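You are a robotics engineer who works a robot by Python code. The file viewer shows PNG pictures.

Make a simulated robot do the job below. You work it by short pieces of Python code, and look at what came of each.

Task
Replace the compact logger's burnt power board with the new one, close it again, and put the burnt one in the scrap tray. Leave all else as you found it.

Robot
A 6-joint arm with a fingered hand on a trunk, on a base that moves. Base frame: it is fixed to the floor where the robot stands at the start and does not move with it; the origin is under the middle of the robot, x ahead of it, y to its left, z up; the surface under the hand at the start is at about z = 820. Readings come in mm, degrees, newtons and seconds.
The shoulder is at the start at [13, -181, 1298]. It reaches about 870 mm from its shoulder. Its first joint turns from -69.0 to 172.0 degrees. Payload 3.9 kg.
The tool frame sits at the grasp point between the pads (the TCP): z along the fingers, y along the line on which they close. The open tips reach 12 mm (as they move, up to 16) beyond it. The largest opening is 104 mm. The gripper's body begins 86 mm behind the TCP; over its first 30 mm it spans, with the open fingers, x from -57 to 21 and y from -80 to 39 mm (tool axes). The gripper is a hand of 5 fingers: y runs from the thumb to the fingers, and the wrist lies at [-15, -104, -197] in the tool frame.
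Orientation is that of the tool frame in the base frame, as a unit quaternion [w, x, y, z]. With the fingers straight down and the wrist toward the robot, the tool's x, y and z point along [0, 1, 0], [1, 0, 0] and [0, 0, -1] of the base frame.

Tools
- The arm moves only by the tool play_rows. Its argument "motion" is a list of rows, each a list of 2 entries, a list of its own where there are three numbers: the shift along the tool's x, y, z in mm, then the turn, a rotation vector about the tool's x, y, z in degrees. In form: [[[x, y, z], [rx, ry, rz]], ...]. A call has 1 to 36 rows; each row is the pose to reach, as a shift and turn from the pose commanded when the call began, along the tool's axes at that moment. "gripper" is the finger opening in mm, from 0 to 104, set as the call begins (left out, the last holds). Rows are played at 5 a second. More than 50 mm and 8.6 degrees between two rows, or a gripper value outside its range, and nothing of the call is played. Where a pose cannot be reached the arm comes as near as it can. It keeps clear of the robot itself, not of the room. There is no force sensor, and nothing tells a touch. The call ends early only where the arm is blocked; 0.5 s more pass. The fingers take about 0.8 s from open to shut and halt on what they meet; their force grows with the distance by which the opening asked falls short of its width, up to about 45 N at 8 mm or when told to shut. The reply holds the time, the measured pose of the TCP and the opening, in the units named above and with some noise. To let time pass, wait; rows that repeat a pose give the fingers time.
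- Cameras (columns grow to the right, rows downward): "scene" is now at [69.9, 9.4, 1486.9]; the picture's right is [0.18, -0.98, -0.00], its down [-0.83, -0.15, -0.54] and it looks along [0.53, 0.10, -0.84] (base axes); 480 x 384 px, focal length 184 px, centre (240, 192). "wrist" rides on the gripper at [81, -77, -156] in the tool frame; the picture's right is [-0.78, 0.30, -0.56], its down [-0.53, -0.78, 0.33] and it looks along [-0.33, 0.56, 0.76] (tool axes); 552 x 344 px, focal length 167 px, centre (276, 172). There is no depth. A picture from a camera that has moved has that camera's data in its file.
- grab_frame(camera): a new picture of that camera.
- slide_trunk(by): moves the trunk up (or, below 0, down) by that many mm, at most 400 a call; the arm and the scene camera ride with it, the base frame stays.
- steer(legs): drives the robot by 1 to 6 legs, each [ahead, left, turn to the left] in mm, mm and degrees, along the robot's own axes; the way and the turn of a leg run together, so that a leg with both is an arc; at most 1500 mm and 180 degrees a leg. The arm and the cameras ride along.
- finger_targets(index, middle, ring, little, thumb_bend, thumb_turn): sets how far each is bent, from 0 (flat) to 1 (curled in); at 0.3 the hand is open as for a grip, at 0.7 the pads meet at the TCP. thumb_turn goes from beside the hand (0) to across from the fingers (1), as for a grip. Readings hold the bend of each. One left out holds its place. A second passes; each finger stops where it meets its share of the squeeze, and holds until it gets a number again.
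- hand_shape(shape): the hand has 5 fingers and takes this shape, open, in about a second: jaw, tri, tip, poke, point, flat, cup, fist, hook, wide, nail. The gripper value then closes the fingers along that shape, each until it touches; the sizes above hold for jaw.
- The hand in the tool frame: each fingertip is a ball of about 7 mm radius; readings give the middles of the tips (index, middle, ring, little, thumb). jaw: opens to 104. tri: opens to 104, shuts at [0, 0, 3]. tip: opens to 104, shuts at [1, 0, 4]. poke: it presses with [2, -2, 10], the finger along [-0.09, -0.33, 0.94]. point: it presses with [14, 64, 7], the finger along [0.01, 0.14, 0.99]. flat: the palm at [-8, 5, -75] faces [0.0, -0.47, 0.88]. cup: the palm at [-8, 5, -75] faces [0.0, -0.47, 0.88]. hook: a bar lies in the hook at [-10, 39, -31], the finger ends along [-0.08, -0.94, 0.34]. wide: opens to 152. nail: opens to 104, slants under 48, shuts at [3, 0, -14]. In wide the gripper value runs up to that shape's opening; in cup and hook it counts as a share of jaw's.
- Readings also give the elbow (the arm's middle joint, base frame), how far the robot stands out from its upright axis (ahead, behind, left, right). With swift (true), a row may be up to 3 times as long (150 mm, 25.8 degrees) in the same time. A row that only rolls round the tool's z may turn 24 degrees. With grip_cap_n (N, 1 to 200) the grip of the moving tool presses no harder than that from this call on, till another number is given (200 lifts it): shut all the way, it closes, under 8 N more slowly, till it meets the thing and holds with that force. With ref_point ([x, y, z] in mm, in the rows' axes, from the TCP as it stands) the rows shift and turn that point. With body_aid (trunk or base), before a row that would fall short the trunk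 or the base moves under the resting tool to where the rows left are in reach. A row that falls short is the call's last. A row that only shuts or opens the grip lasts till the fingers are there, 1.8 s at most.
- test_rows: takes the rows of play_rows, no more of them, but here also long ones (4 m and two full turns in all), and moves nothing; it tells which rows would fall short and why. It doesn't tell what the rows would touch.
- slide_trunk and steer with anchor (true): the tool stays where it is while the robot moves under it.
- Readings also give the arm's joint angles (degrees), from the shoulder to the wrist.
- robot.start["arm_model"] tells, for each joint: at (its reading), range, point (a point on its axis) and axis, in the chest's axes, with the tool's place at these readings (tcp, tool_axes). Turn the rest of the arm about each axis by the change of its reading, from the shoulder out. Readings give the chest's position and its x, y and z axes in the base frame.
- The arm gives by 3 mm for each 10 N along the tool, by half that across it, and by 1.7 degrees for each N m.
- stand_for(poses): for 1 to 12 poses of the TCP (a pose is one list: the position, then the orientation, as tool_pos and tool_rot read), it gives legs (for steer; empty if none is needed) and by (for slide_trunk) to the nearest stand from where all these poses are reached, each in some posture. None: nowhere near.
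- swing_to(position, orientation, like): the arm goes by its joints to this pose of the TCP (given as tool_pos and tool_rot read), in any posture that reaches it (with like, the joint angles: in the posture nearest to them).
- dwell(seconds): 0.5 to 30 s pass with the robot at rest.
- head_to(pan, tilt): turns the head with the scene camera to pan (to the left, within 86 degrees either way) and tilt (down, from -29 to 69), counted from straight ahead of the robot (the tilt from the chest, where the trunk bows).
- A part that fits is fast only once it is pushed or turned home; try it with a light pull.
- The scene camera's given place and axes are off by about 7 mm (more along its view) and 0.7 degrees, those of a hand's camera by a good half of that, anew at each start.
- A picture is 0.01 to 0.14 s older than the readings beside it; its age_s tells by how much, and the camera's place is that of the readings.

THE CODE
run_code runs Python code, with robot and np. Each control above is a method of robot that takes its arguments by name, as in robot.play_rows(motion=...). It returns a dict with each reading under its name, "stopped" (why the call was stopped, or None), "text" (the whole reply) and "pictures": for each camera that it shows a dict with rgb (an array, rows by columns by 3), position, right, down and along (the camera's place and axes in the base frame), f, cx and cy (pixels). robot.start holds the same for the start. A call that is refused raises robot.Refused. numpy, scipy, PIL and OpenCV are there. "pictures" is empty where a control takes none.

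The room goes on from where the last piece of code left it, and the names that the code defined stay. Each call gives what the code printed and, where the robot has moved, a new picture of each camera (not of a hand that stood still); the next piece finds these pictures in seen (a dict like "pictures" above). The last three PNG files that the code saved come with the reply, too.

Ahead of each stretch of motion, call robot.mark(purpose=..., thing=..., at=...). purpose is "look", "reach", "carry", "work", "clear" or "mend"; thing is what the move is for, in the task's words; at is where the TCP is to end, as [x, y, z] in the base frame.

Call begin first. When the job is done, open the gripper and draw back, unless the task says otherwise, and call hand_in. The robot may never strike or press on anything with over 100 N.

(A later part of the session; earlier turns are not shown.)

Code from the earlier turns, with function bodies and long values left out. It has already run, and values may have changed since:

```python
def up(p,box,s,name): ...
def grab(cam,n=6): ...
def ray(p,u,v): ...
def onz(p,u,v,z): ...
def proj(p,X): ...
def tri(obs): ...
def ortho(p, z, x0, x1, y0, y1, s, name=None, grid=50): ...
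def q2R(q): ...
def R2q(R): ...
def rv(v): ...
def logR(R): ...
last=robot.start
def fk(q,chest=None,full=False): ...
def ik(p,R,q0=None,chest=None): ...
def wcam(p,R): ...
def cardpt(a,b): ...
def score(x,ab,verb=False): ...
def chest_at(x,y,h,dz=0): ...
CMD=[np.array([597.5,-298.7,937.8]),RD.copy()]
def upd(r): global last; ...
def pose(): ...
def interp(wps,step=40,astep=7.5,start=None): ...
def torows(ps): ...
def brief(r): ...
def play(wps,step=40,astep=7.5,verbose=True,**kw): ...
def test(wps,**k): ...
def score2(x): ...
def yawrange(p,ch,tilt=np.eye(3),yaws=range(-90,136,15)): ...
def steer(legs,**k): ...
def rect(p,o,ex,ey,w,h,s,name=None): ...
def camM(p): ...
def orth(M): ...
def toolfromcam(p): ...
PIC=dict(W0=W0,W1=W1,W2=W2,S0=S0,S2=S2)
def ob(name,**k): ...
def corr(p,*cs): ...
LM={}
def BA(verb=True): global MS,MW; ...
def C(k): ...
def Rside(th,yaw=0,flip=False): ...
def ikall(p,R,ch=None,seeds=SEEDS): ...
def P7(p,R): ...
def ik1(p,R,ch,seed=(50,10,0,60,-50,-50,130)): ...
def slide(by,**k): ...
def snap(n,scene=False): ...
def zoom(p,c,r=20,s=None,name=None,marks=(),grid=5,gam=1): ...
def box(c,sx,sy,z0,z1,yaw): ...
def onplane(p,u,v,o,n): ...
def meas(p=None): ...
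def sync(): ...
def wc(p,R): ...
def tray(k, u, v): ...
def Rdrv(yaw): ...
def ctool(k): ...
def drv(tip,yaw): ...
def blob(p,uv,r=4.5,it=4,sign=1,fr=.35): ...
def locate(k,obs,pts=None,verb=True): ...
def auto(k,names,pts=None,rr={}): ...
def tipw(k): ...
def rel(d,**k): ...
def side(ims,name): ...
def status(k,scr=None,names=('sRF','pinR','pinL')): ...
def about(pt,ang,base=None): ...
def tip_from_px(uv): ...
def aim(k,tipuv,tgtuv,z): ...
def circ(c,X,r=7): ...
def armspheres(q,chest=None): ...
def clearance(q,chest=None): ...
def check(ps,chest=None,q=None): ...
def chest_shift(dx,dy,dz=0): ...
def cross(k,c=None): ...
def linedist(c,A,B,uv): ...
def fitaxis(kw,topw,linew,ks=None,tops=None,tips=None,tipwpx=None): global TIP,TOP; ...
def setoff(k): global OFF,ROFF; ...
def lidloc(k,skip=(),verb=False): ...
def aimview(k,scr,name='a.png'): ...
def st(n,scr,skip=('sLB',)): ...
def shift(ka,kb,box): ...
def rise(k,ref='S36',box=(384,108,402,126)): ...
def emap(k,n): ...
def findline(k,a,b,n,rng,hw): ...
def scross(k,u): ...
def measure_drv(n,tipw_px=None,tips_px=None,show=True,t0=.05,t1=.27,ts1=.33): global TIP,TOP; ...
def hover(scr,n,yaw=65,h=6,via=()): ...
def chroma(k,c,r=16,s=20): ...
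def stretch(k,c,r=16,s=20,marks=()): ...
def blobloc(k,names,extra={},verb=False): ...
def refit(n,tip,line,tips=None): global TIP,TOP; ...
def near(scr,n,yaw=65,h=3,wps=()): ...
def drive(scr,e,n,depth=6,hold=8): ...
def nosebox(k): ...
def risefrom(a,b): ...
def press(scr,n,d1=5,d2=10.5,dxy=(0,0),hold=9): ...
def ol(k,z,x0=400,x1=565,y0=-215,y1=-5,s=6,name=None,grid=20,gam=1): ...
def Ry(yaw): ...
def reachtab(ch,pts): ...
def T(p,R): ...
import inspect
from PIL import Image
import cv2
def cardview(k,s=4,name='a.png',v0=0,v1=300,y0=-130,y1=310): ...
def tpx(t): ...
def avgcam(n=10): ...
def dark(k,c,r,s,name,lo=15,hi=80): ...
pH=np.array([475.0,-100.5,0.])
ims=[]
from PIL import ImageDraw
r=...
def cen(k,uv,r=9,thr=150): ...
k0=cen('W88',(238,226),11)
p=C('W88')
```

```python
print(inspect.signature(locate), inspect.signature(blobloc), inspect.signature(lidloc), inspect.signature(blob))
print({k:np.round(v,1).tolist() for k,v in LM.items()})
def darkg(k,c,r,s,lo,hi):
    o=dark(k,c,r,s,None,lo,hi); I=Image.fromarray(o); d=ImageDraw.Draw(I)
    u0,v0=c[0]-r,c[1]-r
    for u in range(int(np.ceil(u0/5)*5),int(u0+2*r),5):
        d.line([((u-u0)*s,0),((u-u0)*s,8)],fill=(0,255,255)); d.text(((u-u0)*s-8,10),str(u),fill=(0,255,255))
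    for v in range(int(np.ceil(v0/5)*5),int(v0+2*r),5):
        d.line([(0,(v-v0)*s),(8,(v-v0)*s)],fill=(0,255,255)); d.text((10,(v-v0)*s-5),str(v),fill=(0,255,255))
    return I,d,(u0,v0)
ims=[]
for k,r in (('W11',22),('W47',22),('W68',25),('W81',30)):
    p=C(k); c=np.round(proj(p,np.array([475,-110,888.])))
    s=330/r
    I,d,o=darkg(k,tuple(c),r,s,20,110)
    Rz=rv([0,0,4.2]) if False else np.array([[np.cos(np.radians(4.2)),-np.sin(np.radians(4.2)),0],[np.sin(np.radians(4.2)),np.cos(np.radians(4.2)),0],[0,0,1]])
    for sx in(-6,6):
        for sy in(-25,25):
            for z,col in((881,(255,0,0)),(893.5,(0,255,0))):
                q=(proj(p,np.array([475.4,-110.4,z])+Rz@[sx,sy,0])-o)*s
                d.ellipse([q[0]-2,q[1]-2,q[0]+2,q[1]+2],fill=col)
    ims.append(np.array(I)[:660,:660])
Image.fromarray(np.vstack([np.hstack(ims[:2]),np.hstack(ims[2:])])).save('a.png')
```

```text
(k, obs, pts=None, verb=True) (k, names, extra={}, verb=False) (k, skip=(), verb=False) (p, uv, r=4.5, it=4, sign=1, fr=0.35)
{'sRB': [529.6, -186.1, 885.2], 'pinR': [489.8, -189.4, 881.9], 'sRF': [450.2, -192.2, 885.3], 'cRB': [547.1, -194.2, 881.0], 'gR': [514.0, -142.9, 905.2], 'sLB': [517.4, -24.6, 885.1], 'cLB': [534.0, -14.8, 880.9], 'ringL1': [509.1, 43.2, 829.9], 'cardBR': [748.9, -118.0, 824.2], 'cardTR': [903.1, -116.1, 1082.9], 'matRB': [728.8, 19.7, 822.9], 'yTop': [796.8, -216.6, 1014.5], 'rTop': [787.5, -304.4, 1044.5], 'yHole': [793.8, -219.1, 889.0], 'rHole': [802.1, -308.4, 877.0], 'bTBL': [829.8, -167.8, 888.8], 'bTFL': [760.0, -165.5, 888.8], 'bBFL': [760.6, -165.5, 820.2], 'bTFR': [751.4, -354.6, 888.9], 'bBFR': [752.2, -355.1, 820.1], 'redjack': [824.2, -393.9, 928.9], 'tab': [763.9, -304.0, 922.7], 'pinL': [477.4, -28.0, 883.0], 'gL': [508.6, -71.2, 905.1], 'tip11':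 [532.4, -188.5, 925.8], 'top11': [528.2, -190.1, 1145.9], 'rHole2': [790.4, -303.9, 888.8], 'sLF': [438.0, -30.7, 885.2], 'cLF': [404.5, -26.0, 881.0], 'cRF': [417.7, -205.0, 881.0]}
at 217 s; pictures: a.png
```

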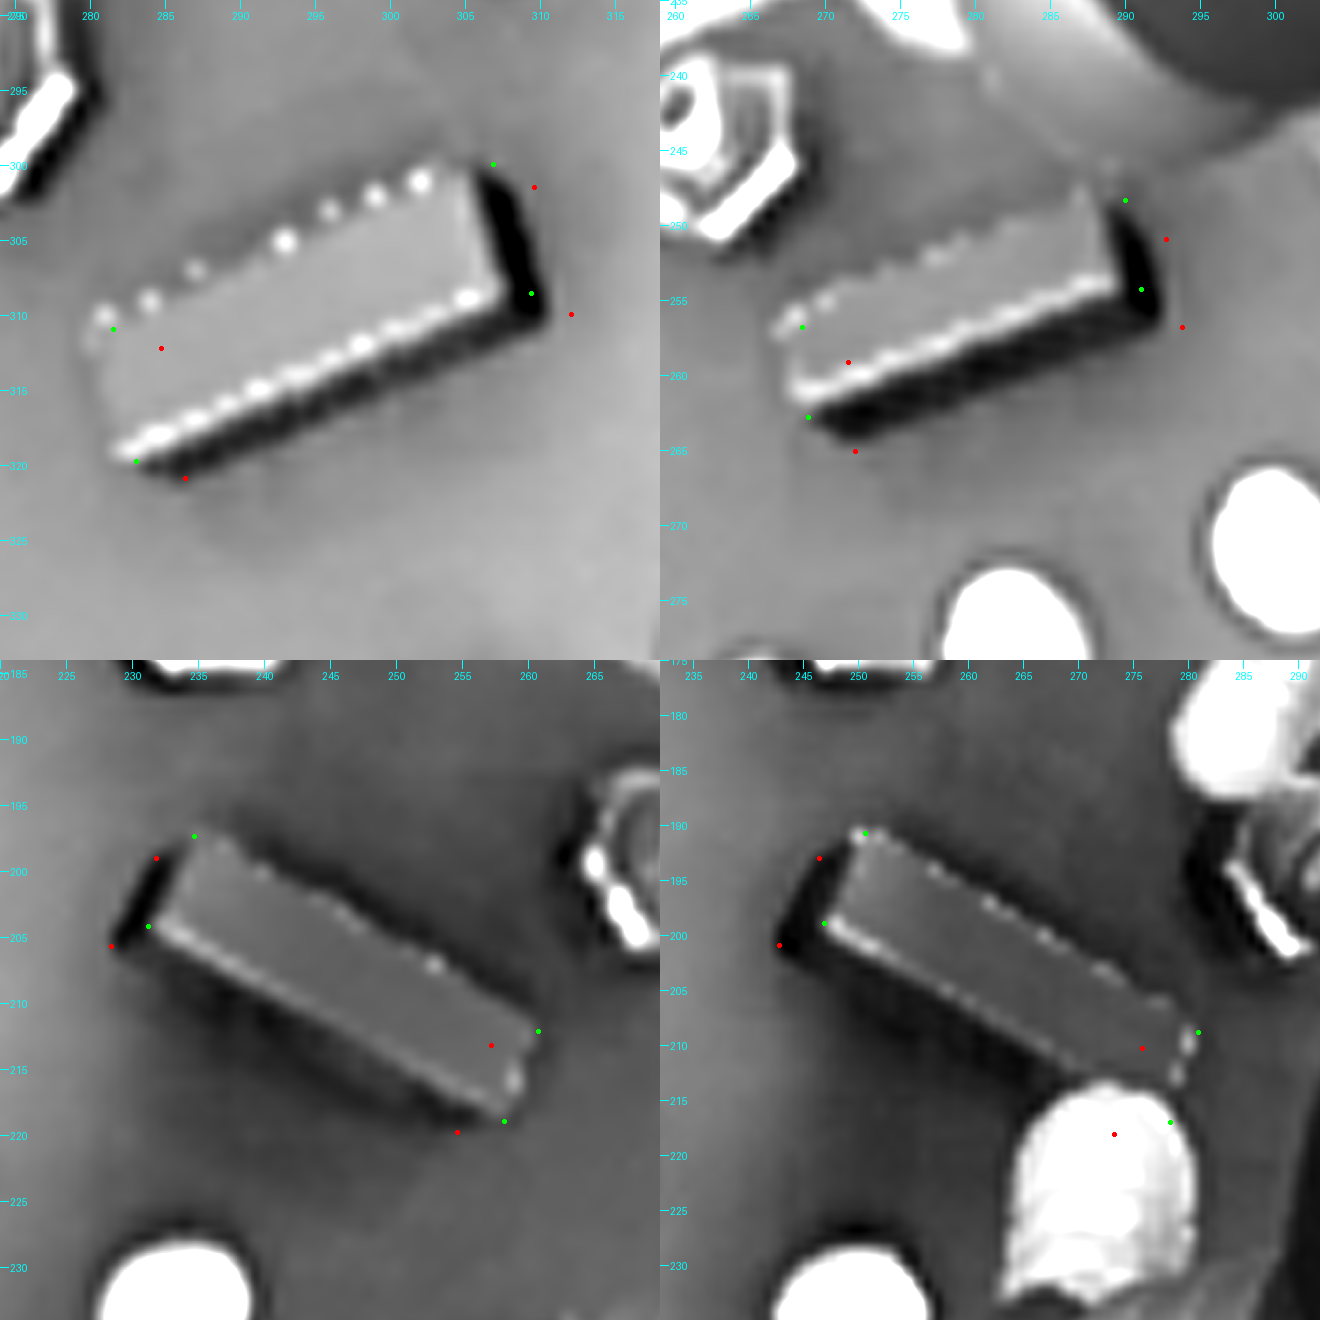

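```python
robot.mark(purpose="mend", thing="lid handle", at=[471.5,-100.7,894])
pH=np.array([471.5,-100.7,0.])
play([(np.array([474,-100.5,895.]),Ry(4.2)),(pH+[0,0,894],Ry(4.2))])
print(last['fingertips'],last['bend'])
snap('91')
print('knob',cen('W91',(237,224),11)-k0)
zoom(PIC['W91'],(275,203),28,16,'b.png',grid=10)
```

```text
t 218.0 stop None pos [474.  -99.8 896. ] err [2.5 0.9 2. ] rerr [0.  0.  0.1] w 4.6 q [20.5, 53.8, 0.0, 89.9, 56.3, -70.0, -4.2]
[[6.2, 6.4, 3.7], [-11.3, 8.0, 4.5], [-28.4, 7.9, 0.9], [-43.2, 3.4, -10.8], [0.3, -12.3, 3.5]] [0.7, 0.69, 0.69, 0.71, 0.66, 1.0]
knob [ 0.61 -0.49]
b.png origin 247 175 scale 16
at 218 s; pictures: scene, wrist, b.png
```

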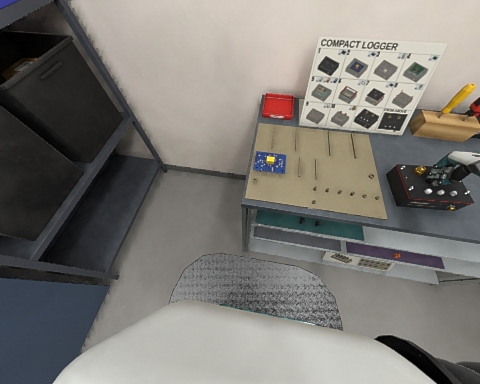

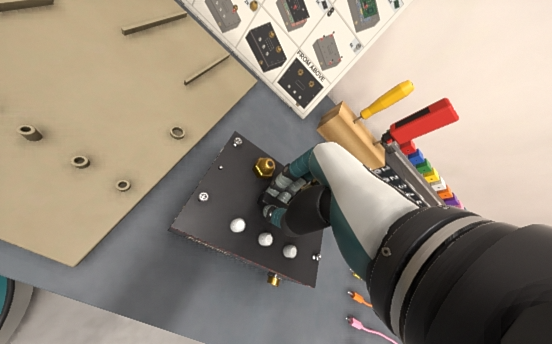

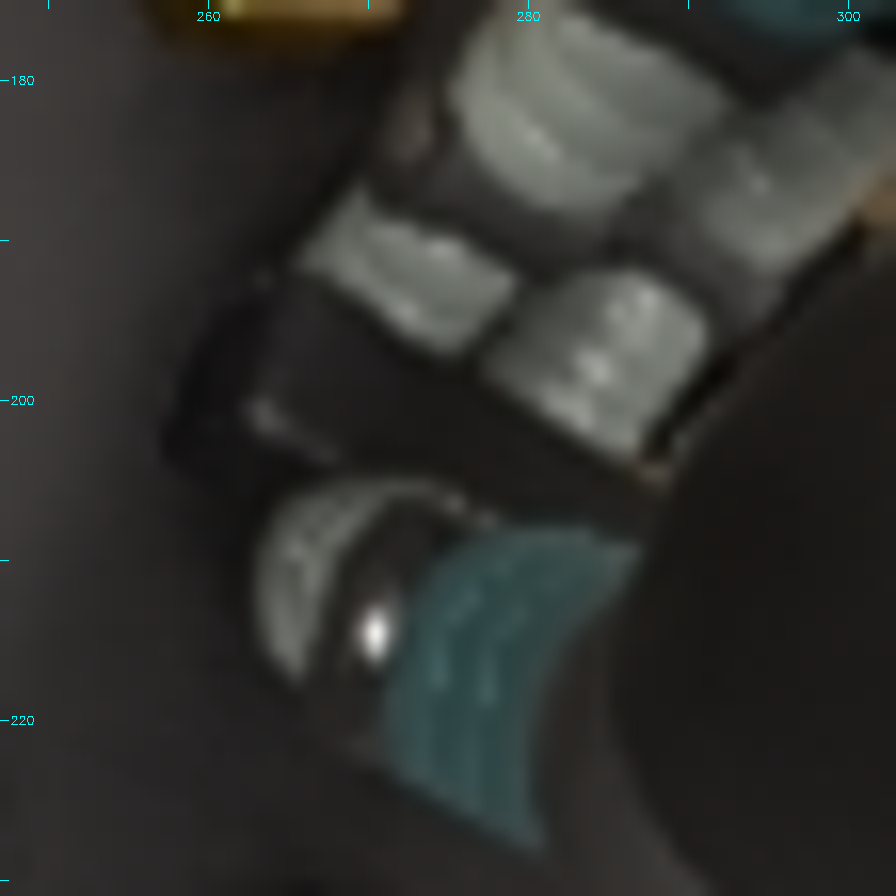

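```python
robot.mark(purpose="work", thing="lid", at=[473.5,-100.6,899])
pH=np.array([473.5,-100.6,0.])
play([(pH+[0,0,894],Ry(4.2))]*2,gripper=0,grip_cap_n=25)
print(last['fingertips'],last['bend'])
snap('92'); k0=cen('W92',(237,225),11); print(k0)
def rep(n,ref='W92'):
    print('knob',cen('W'+n,(236,225),12)-k0,'tubes',shift(ref,'W'+n,(15,120,100,175)),'jack',shift(ref,'W'+n,(265,272,285,290)))
for n,z in (('93',896.5),('94',898.5)):
    play([(pH+[0,0,z],Ry(4.2))])
    print(last['fingertips'])
    snap(n); rep(n)
zoom(PIC['W92'],(275,203),28,12,'a.png',grid=10)
zoom(PIC['W94'],(275,203),28,12,'b.png',grid=10)
```

```text
t 218.7 stop None pos [475.2 -99.9 895.8] err [1.7 0.7 1.8] rerr [ 0.  -0.2  0.1] w 2.4 q [20.8, 53.5, 0.0, 89.6, 56.0, -70.1, -4.5]
[[11.1, 6.4, 3.4], [-9.9, 7.1, 3.8], [-27.7, 6.6, 0.1], [-42.8, 3.1, -12.5], [0.8, -10.8, 1.8]] [0.7, 0.7, 0.7, 0.71, 0.66, 1.0]
[236.87 224.62]
t 219.4 stop None pos [473.7 -99.6 900.6] err [0.2 1.  4.1] rerr [-0.1 -0.4  0.1] w 0.3 q [21.2, 53.8, 0.0, 89.7, 56.3, -70.4, -4.4]
[[9.1, 5.8, 4.1], [-10.7, 6.6, 4.9], [-27.7, 6.6, 0.1], [-42.6, 2.5, -12.2], [0.3, -11.2, 2.5]]
knob [-4.71  0.54] tubes [0.48 3.34] jack [-6.08 -0.71]
t 221.4 stop None pos [476.5 -99.3 909.6] err [ 3.   1.3 11.1] rerr [-0.3 -0.7  0.1] w 0.0 q [21.7, 54.3, 0.0, 90.6, 56.4, -71.2, -3.7]
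[[4.7, -10.9, -1.9], [-10.1, -5.9, -0.9], [-26.8, 3.0, -1.6], [-41.6, 5.9, -11.5], [-0.7, 18.6, -9.3]]
knob [-5.48  2.67] tubes [0.64 0.84] jack [0.8  0.85]
a.png origin 247 175 scale 12
b.png origin 247 175 scale 12
at 221 s; pictures: scene, wrist, a.png, b.png
```

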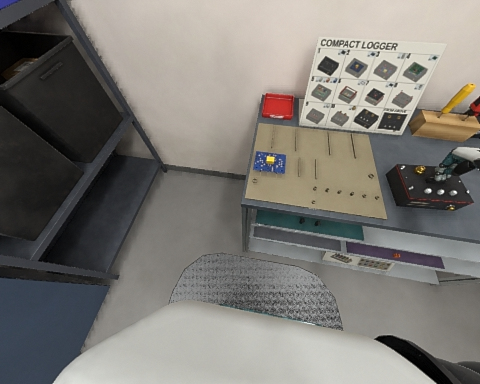

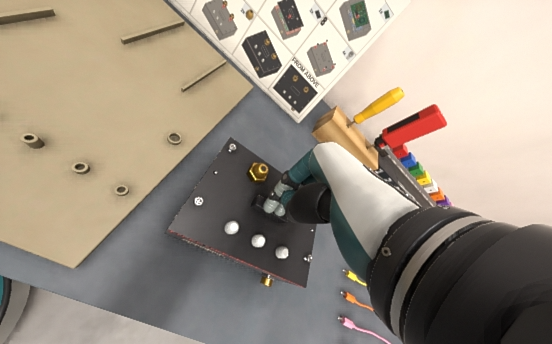

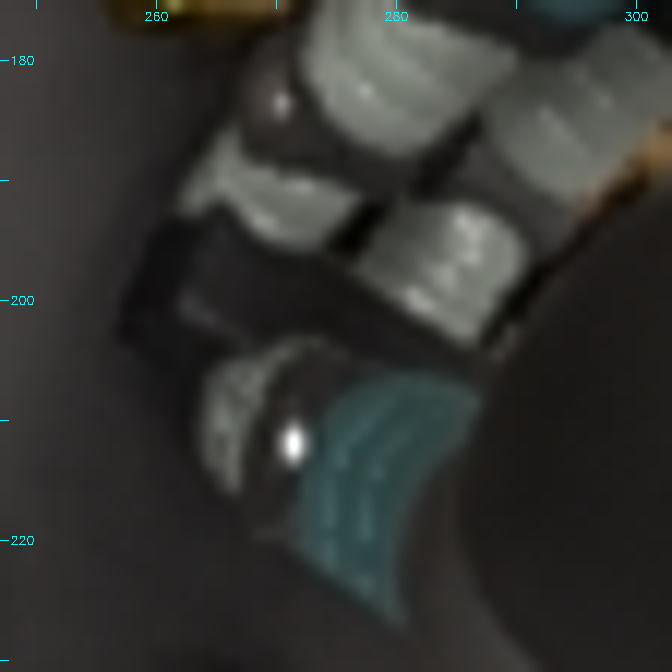

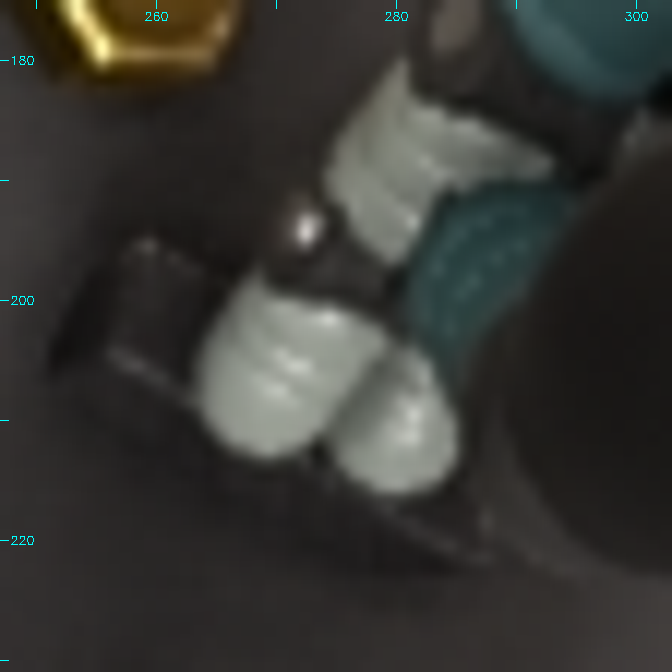

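```python
robot.mark(purpose="mend", thing="lid handle", at=[473.5,-100.6,915])
play([(pH+[0,0,z],Ry(4.2)) for z in (908,915,915)],gripper=24)
print(last['fingertips'])
snap('95',True)
ims=[]
for k in ('W11','W81'):
    p=C(k); c=np.round(proj(p,np.array([475,-110,885.])))
    print(k,{n:np.round(proj(p,LM[n]),1).tolist() for n in ('pinR','pinL','gR','gL','cRB','cLB','cLF','cRF')})
def mk(k): 
    p=C(k); return [proj(p,LM[n]) for n in ('pinR','pinL','gR','gL','cRB','cLB','cLF','cRF')]
zoom(PIC['W11'],(295,290),70,8,'a.png',marks=mk('W11'),grid=10)
zoom(PIC['W81'],(240,200),85,7,'b.png',marks=mk('W81'),grid=10)
```

```text
t 222.5 stop None pos [ 475.6 -100.6  926. ] err [ 2.1  0.  11. ] rerr [-0.3 -0.5  0.1] w 18.6 q [22.7, 55.6, 0.0, 91.7, 57.4, -72.8, -2.8]
[[7.3, 17.1, 3.8], [-11.4, 18.4, 3.6], [-27.5, 19.2, 1.8], [-42.0, 22.9, -11.8], [-1.0, -15.8, 3.1]]
W11 {'pinR': [337.4, 287.3], 'pinL': [257.2, 322.3], 'gR': [303.9, 276.5], 'gL': [269.7, 292.3], 'cRB': [327.7, 253.4], 'cLB': [251.4, 289.3], 'cLF': [258.6, 386.5], 'cRF': [370.9, 345.2]}
W81 {'pinR': [304.5, 224.9], 'pinL': [208.5, 168.2], 'gR': [297.0, 191.9], 'gL': [255.9, 164.5], 'cRB': [314.4, 196.2], 'cLB': [223.7, 133.5], 'cLF': [161.9, 222.4], 'cRF': [298.4, 281.0]}
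a.png origin 225 220 scale 8
b.png origin 155 115 scale 7
at 223 s; pictures: scene, wrist, a.png, b.png
```

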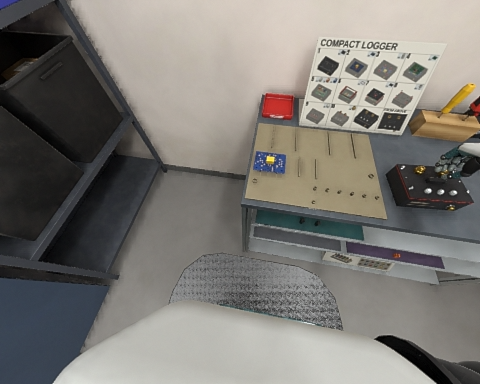

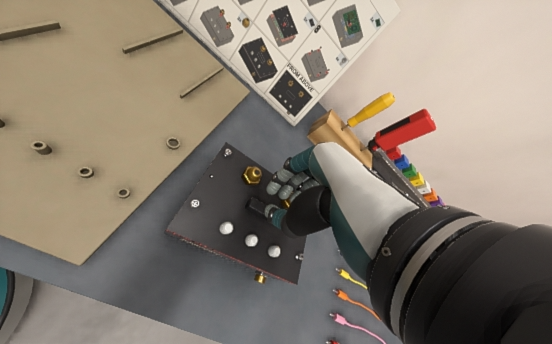

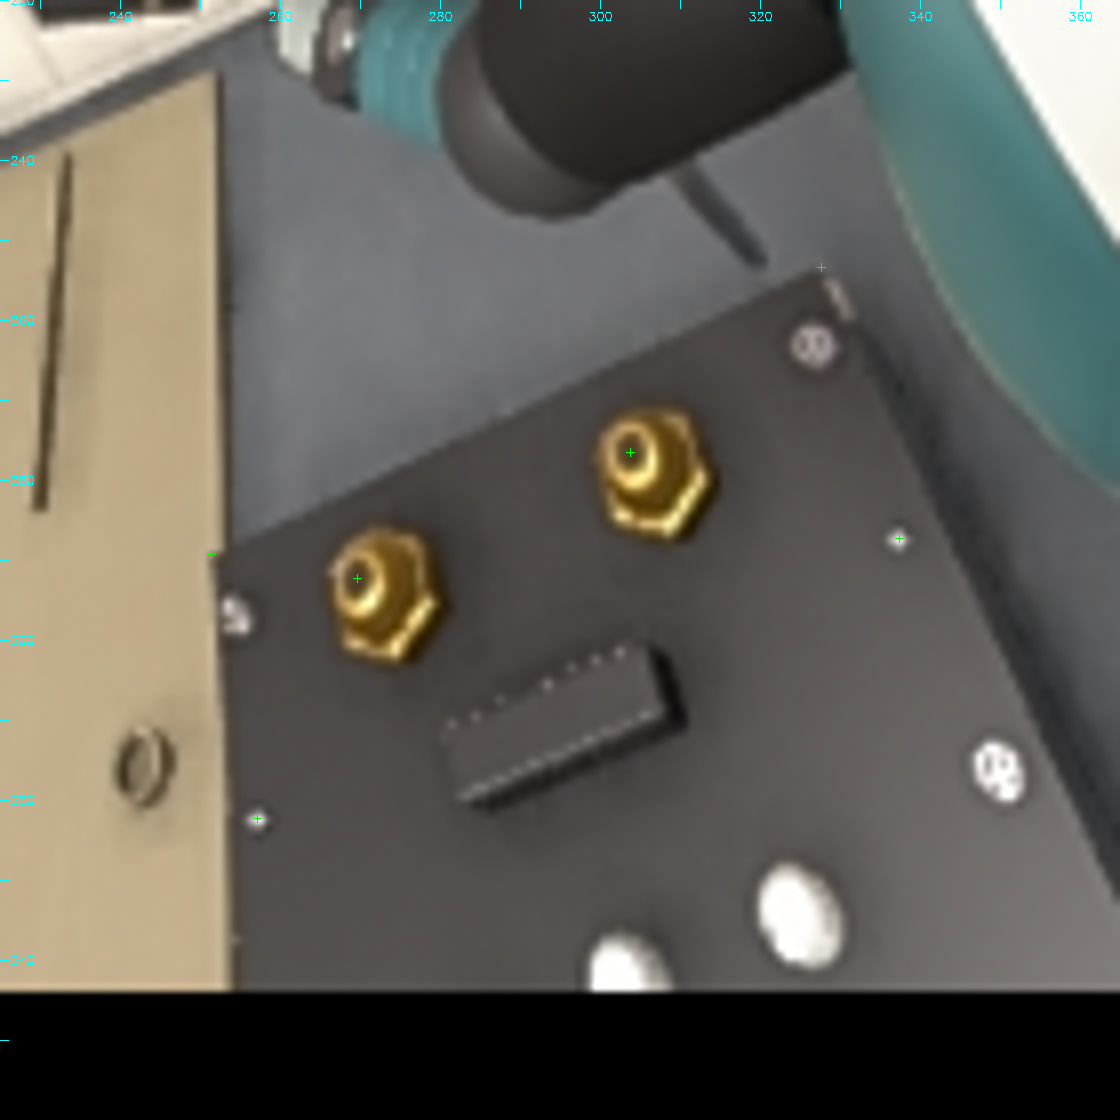

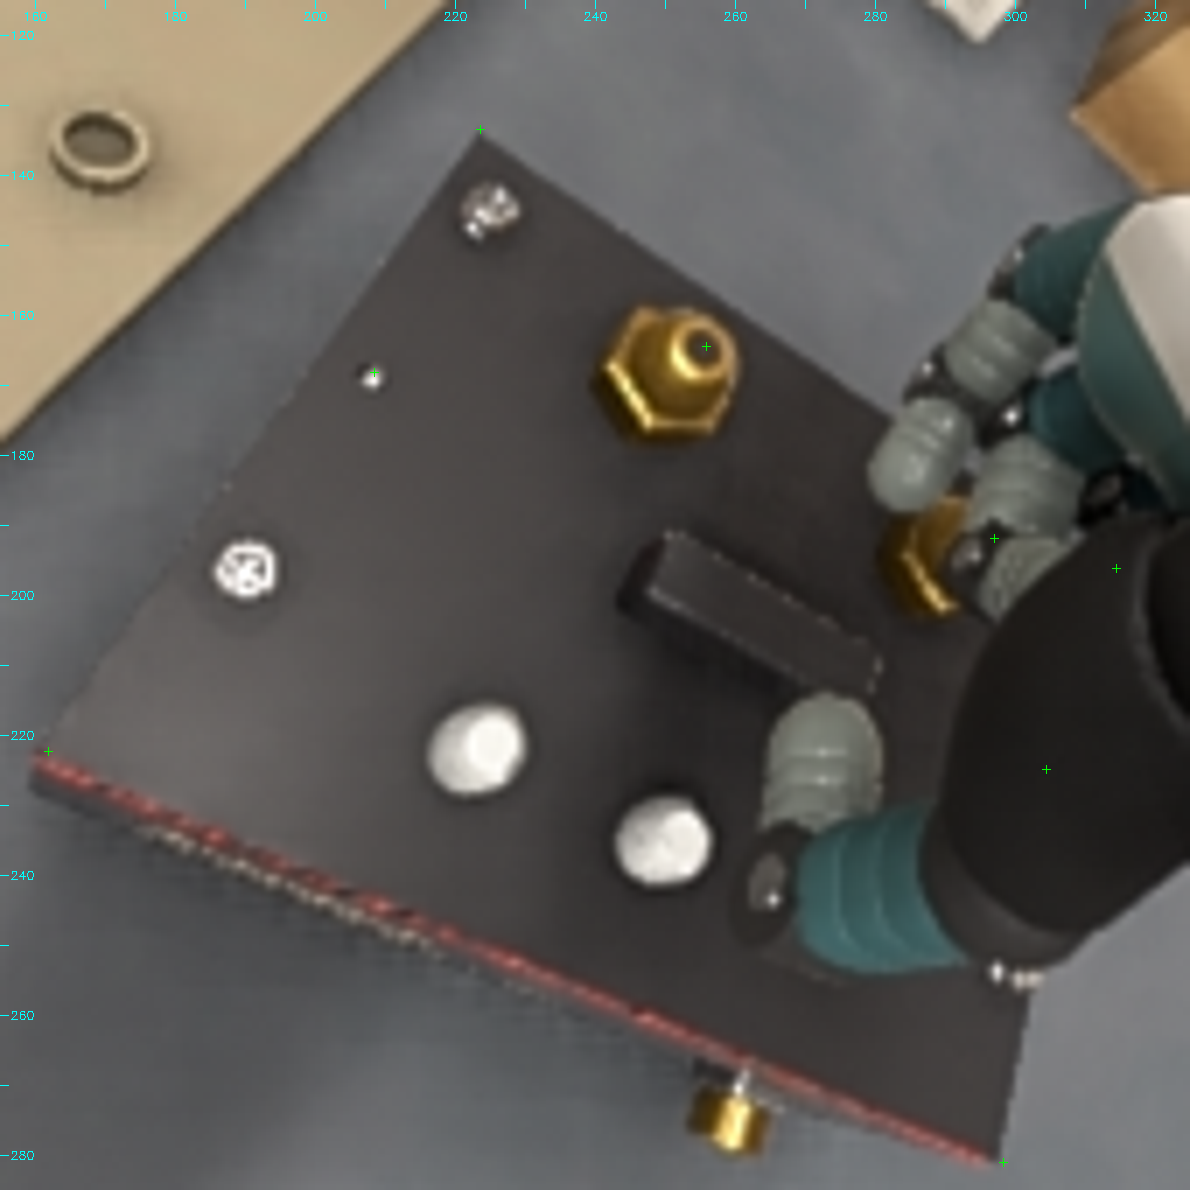

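```python
print(last['text'][:300])
sync(); print(CMD[0])
def kc(k,X,r):
    p=C(k); c=proj(p,np.array(X,float)); 
    for i in range(3): c=cen(k,c,r)
    return c
for nm,X in dict(L=[431.5,-74,890],M=[434,-112,890],R=[437,-149,890]).items():
    obs=[]
    for k,r in (('W82',10),('W95',10),('W68',8),('W47',8),('W52',8)):
        try:
            c=kc(k,X,r); obs.append((C(k),*c)); 
            print(nm,k,np.round(c,1),np.round(onz(C(k),*c,890),1))
        except Exception as e: print(nm,k,e)
    try: print(nm,tri(obs))
    except Exception as e:
        print(nm,tri([(o[0],(o[1],o[2])) for o in obs]))
zoom(PIC['W47'],(285,270),40,12,'a.png',grid=10)
```

```text
clock: 222.5
tool_pos: [475.6, -100.6, 926.0]
tool_rot: [0.005, 0.68, 0.733, 0.001]
width: 18.6
shape: jaw
bend: [0.62, 0.61, 0.61, 0.61, 0.63, 1.0]
fingertips: [[7.3, 17.1, 3.8], [-11.4, 18.4, 3.6], [-27.5, 19.2, 1.8], [-42.0, 22.9, -11.8], [-1.0, -15.8, 3.1]]
joint angles: [22.7, 55.6, 0.0, 91.7, 
[ 476.14 -100.61  926.14]
L W82 [232.3 225.3] [431.4 -74.2 890. ]
L W95 [226.  227.8] [432.1 -74.4 890. ]
L W68 [211.  222.6] [431.9 -75.6 890. ]
L W47 [266.  284.2] [432.7 -77.4 890. ]
L W52 [270.4 296.9] [430.6 -77.8 890. ]
L (array([432.78, -75.56, 886.47]), [array([ 0.6, -0.2]), array([0.1, 0.2]), array([-0.3, -0.3]), array([0.1, 0.7]), array([-0.1, -0.5])])
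M W82 [258.8 238.8] [ 433.6 -109.4  890. ]
M W95 [251.3 240.2] [ 434.6 -109.5  890. ]
M W68 [233.4 233.5] [ 434.4 -111.4  890. ]
M W47 [282.7 278.2] [ 435.5 -112.8  890. ]
M W52 [287.5 291.6] [ 433.1 -113.7  890. ]
M (array([ 435.29, -111.63,  886.42]), [array([ 0.6, -0.5]), array([0.3, 0.3]), array([-0.5, -0.4]), array([0.3, 0.9]), array([-0.2, -0.4])])
R W82 [282.9 250.5] [ 436.4 -145.4  890. ]
R W95 [274.2 251.3] [ 437.3 -145.4  890. ]
R W68 [252.8 245.3] [ 433.9 -147.3  890. ]
R W47 [300.4 271.9] [ 438.3 -148.5  890. ]
R W52 [305.1 285.8] [ 436.1 -149.2  890. ]
R (array([ 437.21, -147.84,  887.24]), [array([0.4, 0.1]), array([0.2, 0.9]), array([ 0.4, -2. ]), array([0.4, 1.3]), array([-0.2,  0. ])])
a.png origin 245 230 scale 12
at 223 s; pictures: a.png
```

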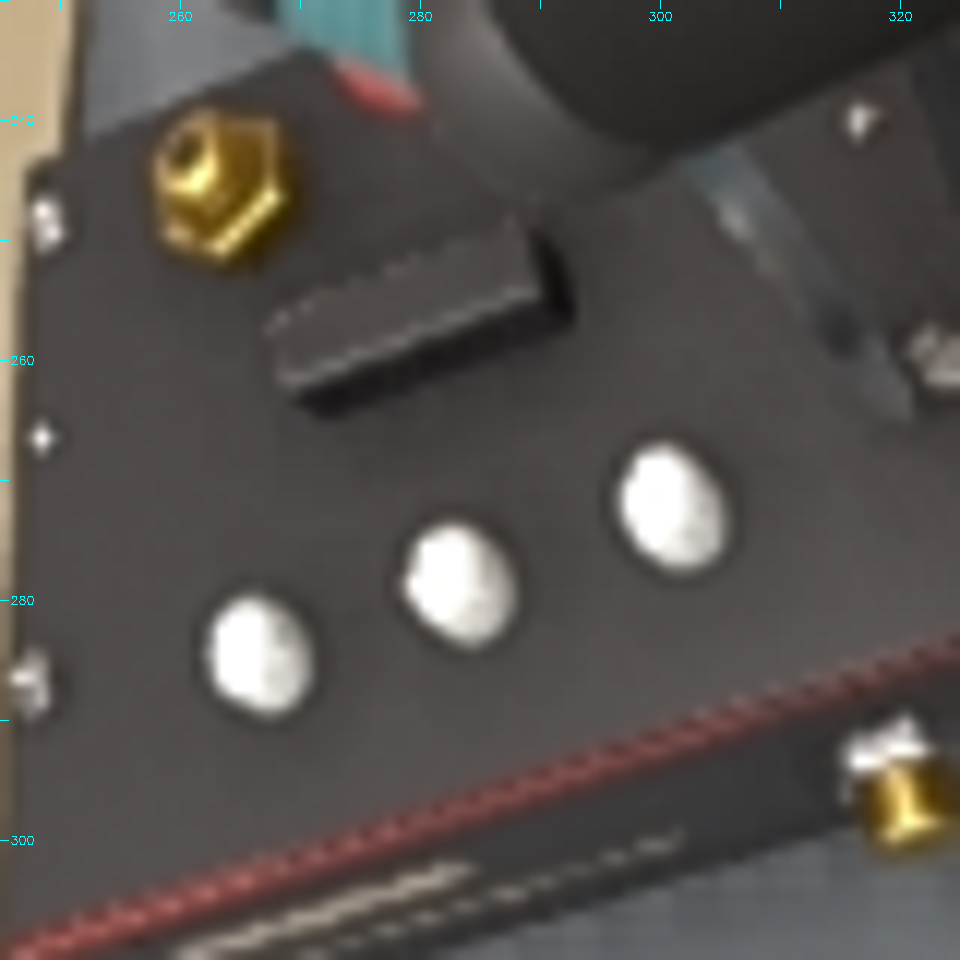

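```python
from scipy.optimize import least_squares
OBS2={
 'W11':dict(tRB=(305.3,299.8),tRF=(307.7,308.7),tLF=(281.3,319.2),tLB=(279.5,310),bRF=(310.6,310.3),bLF=(285.5,321)),
 'W47':dict(tRB=(287.7,247.3),tRF=(289.5,254.2),tLF=(267.8,261.7),tLB=(266.5,256),bRF=(292.5,256.6),bLF=(272,264.5)),
 'W68':dict(tLB=(234.7,197.3),tLF=(231.7,204.3),tRB=(260.7,212),tRF=(258.2,218.5),bLF=(228.3,206)),
 'W81':dict(tLB=(250,190.6),tLF=(247.2,199),tRB=(280.7,208.7),bLF=(242.6,201.3))}
for k in OBS2:
    p=C(k)
    for n in ('pinL','pinR'):
        c=proj(p,LM[n])
        if k in('W68','W81') and n=='pinR': continue
        b=blob(PIC[k],c,r=3); print(k,n,np.round(c,1),np.round(b,1))
for n in ('tRB','tRF','tLF','tLB','bLF','bRF'):
    obs=[(C(k),*o[n]) for k,o in OBS2.items() if n in o]
    X,res=tri(obs); print(n,np.round(X,1),np.round(res,1).tolist())
```

```text
W11 pinL [257.2 322.3] [257.1 322.5]
W11 pinR [337.4 287.3] [337.2 287.5]
W47 pinL [248.5 266.6] [246.4 266.5]
W47 pinR [317.  239.9] [316.6 239.9]
W68 pinL [199.7 179. ] [199.7 179.4]
W81 pinL [208.5 168.2] [208.4 169.1]
tRB [ 482.5 -132.9  897.6] [[-0.3, 0.5], [0.5, 0.8], [0.2, -0.5], [0.7, -0.7]]
tRF [ 470.7 -134.   896.8] [[0.1, 0.2], [0.0, -0.1], [0.0, -0.1]]
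tLF [467.2 -85.4 897.5] [[0.5, 0.6], [-0.1, 0.6], [0.1, -0.6], [0.7, -0.7]]
tLB [479.  -83.5 897.7] [[0.2, 1.2], [0.3, 0.5], [0.1, -0.8], [1.0, -1.0]]
bLF [467.3 -85.7 882.1] [[0.5, 0.0], [-0.3, 0.6], [0.1, -0.3], [0.4, -0.4]]
bRF [ 470.8 -134.2  884.3] [[0.1, -0.0], [-0.1, 0.0]]
at 223 s; pictures: none, as the robot has not moved
```

```python
for k,nm in (('W7','a.png'),('W8','b.png'),('W11','c.png')):
    zoom(PIC[k],(275,195),50,9,nm,grid=10,marks=[tpx([6,y,4]) for y in (10,20,30)]+[tpx([0,-y,3]) for y in (10,20,30)])
```

```text
a.png origin 225 145 scale 9
b.png origin 225 145 scale 9
c.png origin 225 145 scale 9
at 223 s; pictures: a.png, b.png, c.png
```

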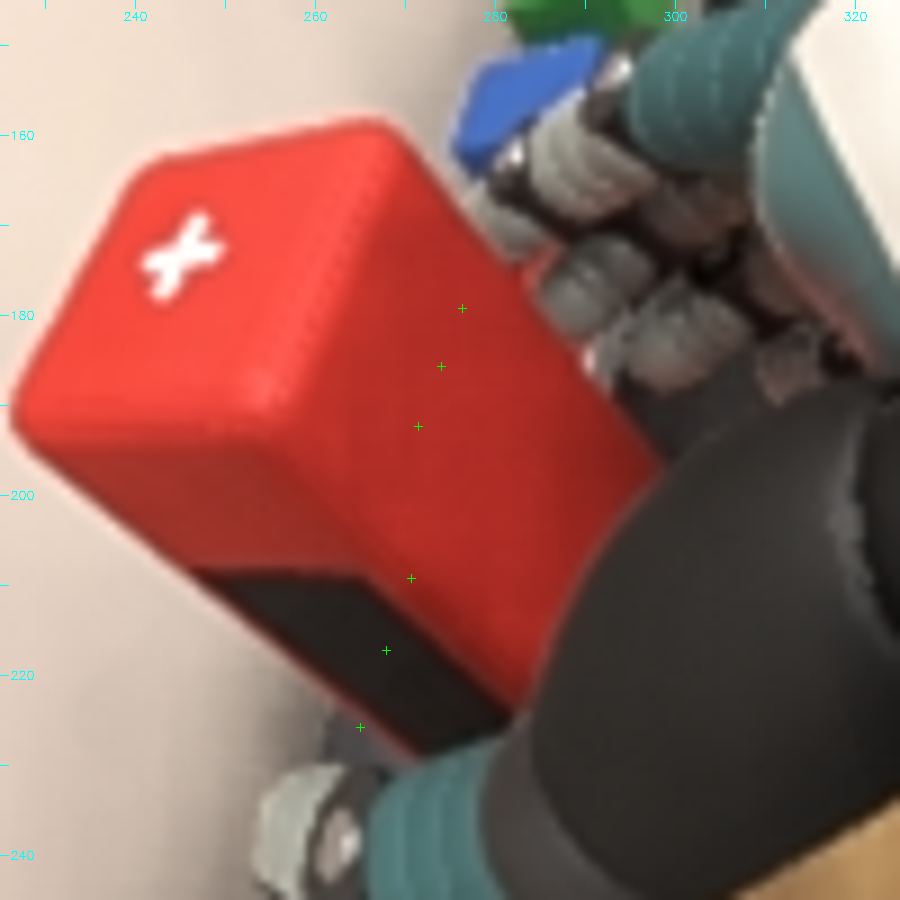

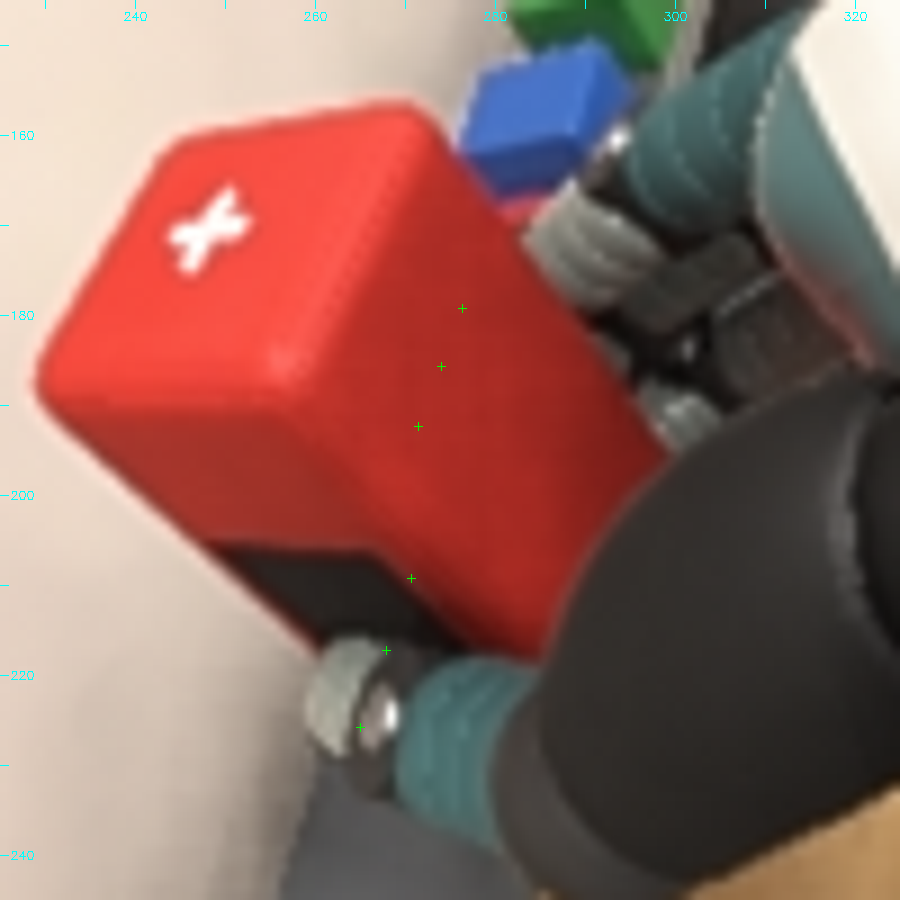

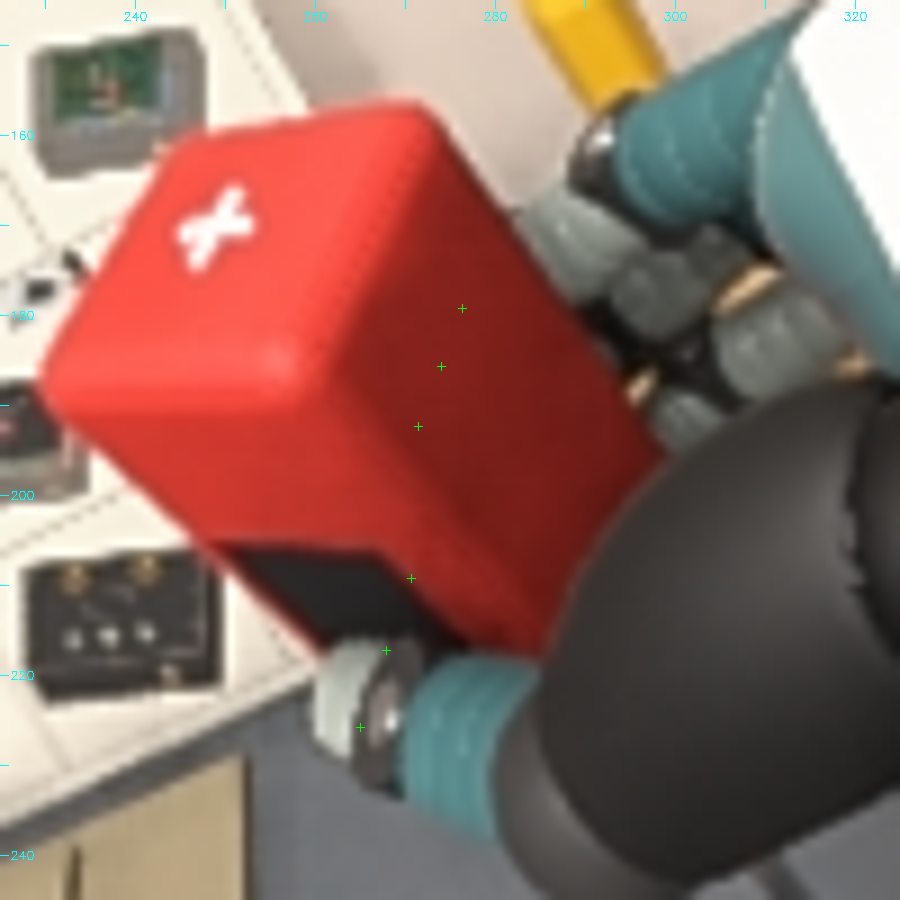

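```python
robot.mark(purpose="reach", thing="lid handle", at=[473.5,-100,876])
r=robot.hand_shape(shape='nail'); upd(r)
pH=np.array([473.5,-100.,0.]); RN=Ry(-3)
play([(pH+[0,0,z],RN) for z in (925,924,922,918,913,906,900,896)],gripper=24,grip_cap_n=5)
print(last['fingertips'],last['bend'])
snap('96')
zoom(PIC['W96'],(275,205),50,9,'a.png',grid=10)
```

```text
t 225.6 stop None pos [473.8 -98.6 896.3] err [0.3 1.4 0.3] rerr [-0.  -0.3 -0.2] w 24.3 q [19.0, 52.9, 0.0, 92.4, 49.8, -69.9, 5.5]
[[2.5, 19.2, -14.3], [-9.0, -3.8, -47.6], [-24.4, -7.6, -56.6], [-35.6, -7.8, -62.0], [1.8, -20.0, -15.0]] [0.72, 0.93, 0.95, 0.96, 0.5, 1.0]
a.png origin 225 155 scale 9
at 226 s; pictures: scene, wrist, a.png
```

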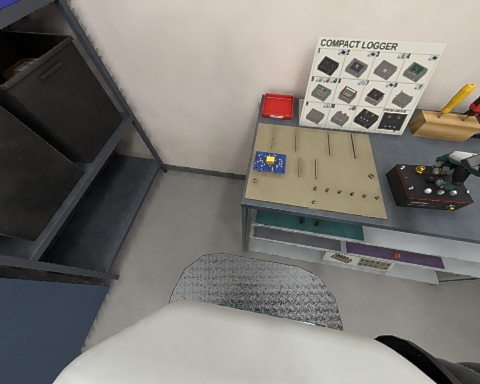

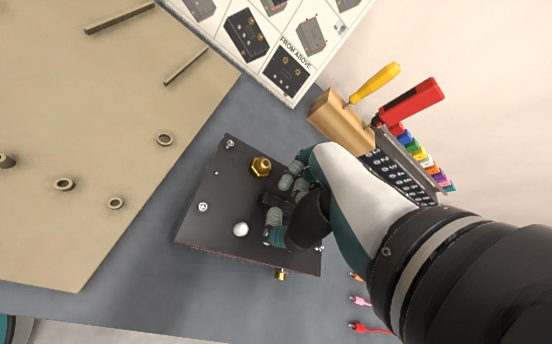

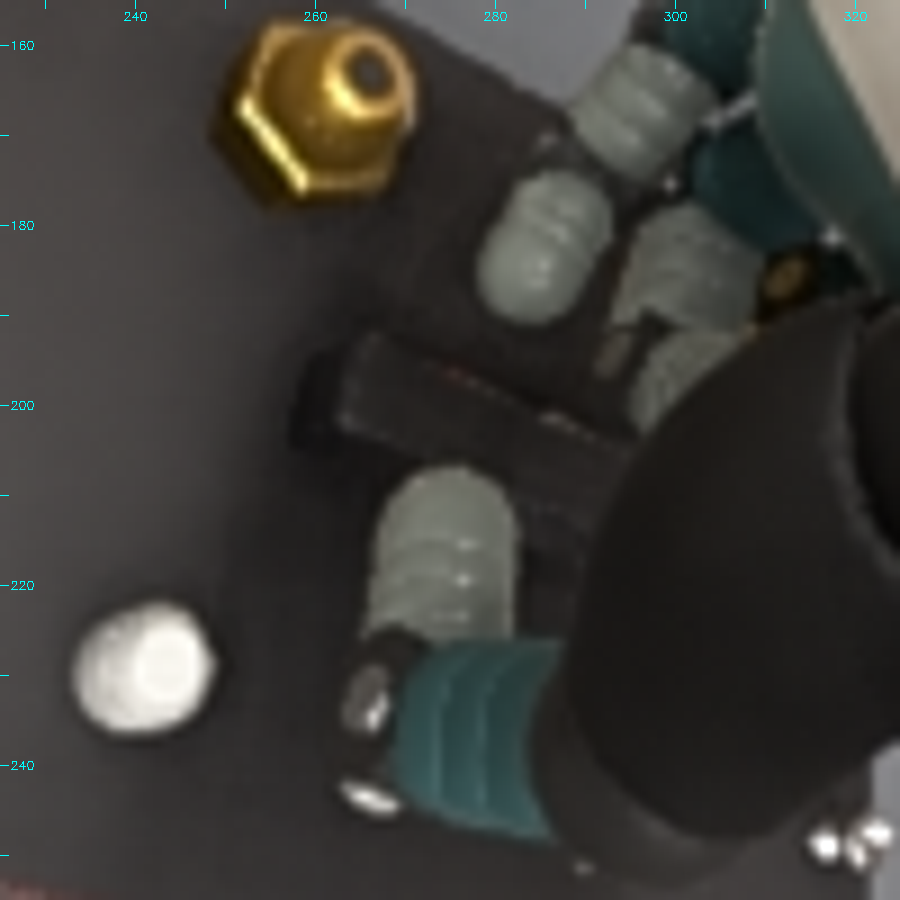

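```python
pH=np.array([473.8,-101.,0.])
play([(pH+[0,0,z],RN) for z in (887,880,876,874.5)])
print(last['fingertips'],last['bend'])
snap('97')
zoom(PIC['W97'],(275,205),50,9,'a.png',grid=10)
```

```text
t 226.8 stop None pos [475.9 -99.8 876.6] err [2.1 1.2 2.1] rerr [-0.2 -0.3 -0.1] w 24.3 q [18.6, 50.8, 0.0, 90.3, 48.2, -68.2, 3.8]
[[3.1, 18.0, -14.5], [-9.4, -4.3, -47.8], [-25.4, -7.0, -55.6], [-35.6, -7.8, -62.0], [1.8, -20.0, -15.0]] [0.72, 0.93, 0.95, 0.96, 0.5, 1.0]
a.png origin 225 155 scale 9
at 227 s; pictures: scene, wrist, a.png
```

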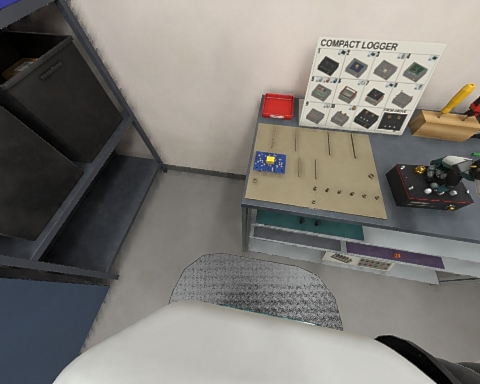

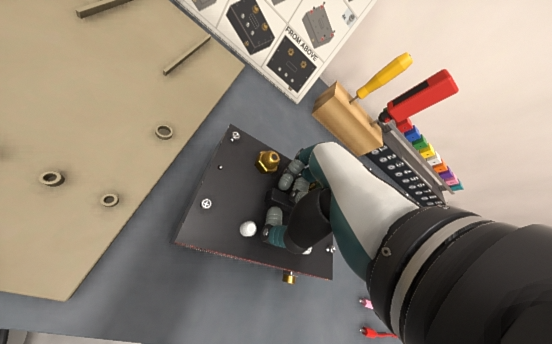

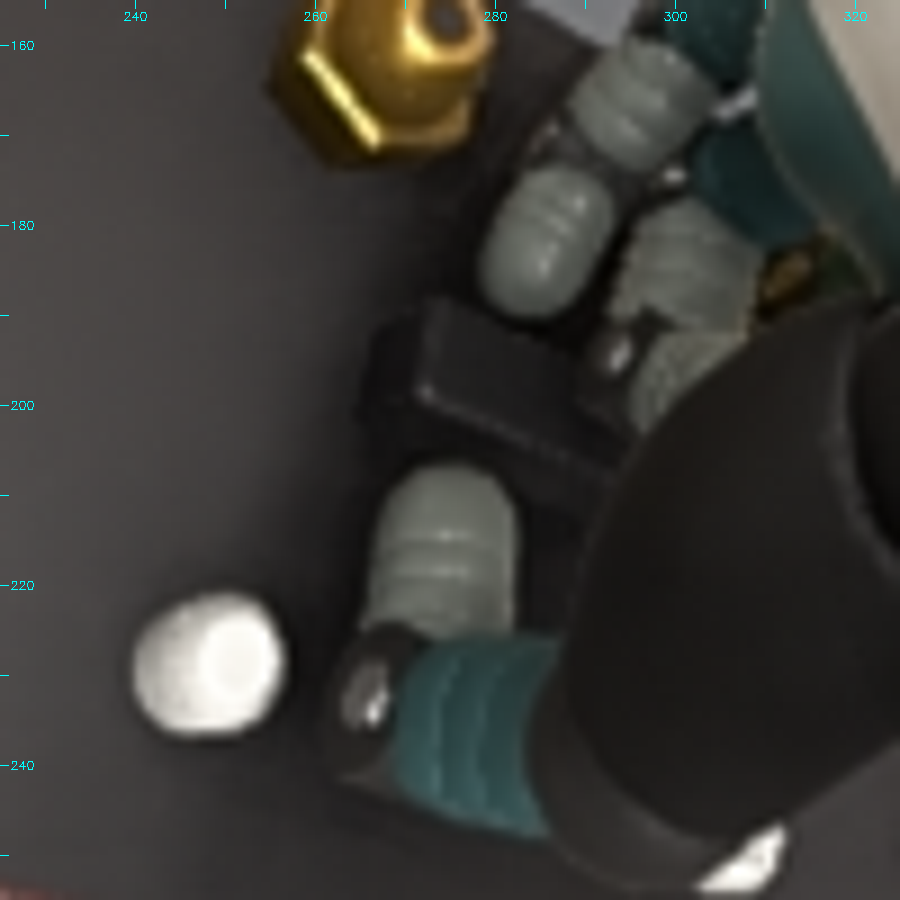

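```python
robot.mark(purpose="work", thing="lid handle", at=[473.8,-101,876])
play([(pH+[0,0,875],RN)]*4,gripper=0,grip_cap_n=12)
print(last['fingertips'],last['bend'])
snap('98')
zoom(PIC['W98'],(275,205),50,9,'a.png',grid=10)
k0=cen('W98',(248,228),12); print(k0,cen('W97',(248,228),12))
```

```text
t 228.2 stop None pos [473.3 -98.8 876.1] err [-0.5  2.2  1.1] rerr [-0.1 -0.4 -0.2] w 9.5 q [18.3, 51.0, 0.0, 90.6, 48.4, -68.0, 3.9]
[[2.7, 9.7, -13.5], [-9.4, -3.1, -50.9], [-24.6, -6.5, -58.1], [-36.0, -7.6, -63.7], [2.3, -14.2, -16.0]] [0.74, 0.95, 0.97, 0.98, 0.5, 1.0]
a.png origin 225 155 scale 9
[248.65 228.26] [247.8  228.63]
at 228 s; pictures: scene, wrist, a.png
```

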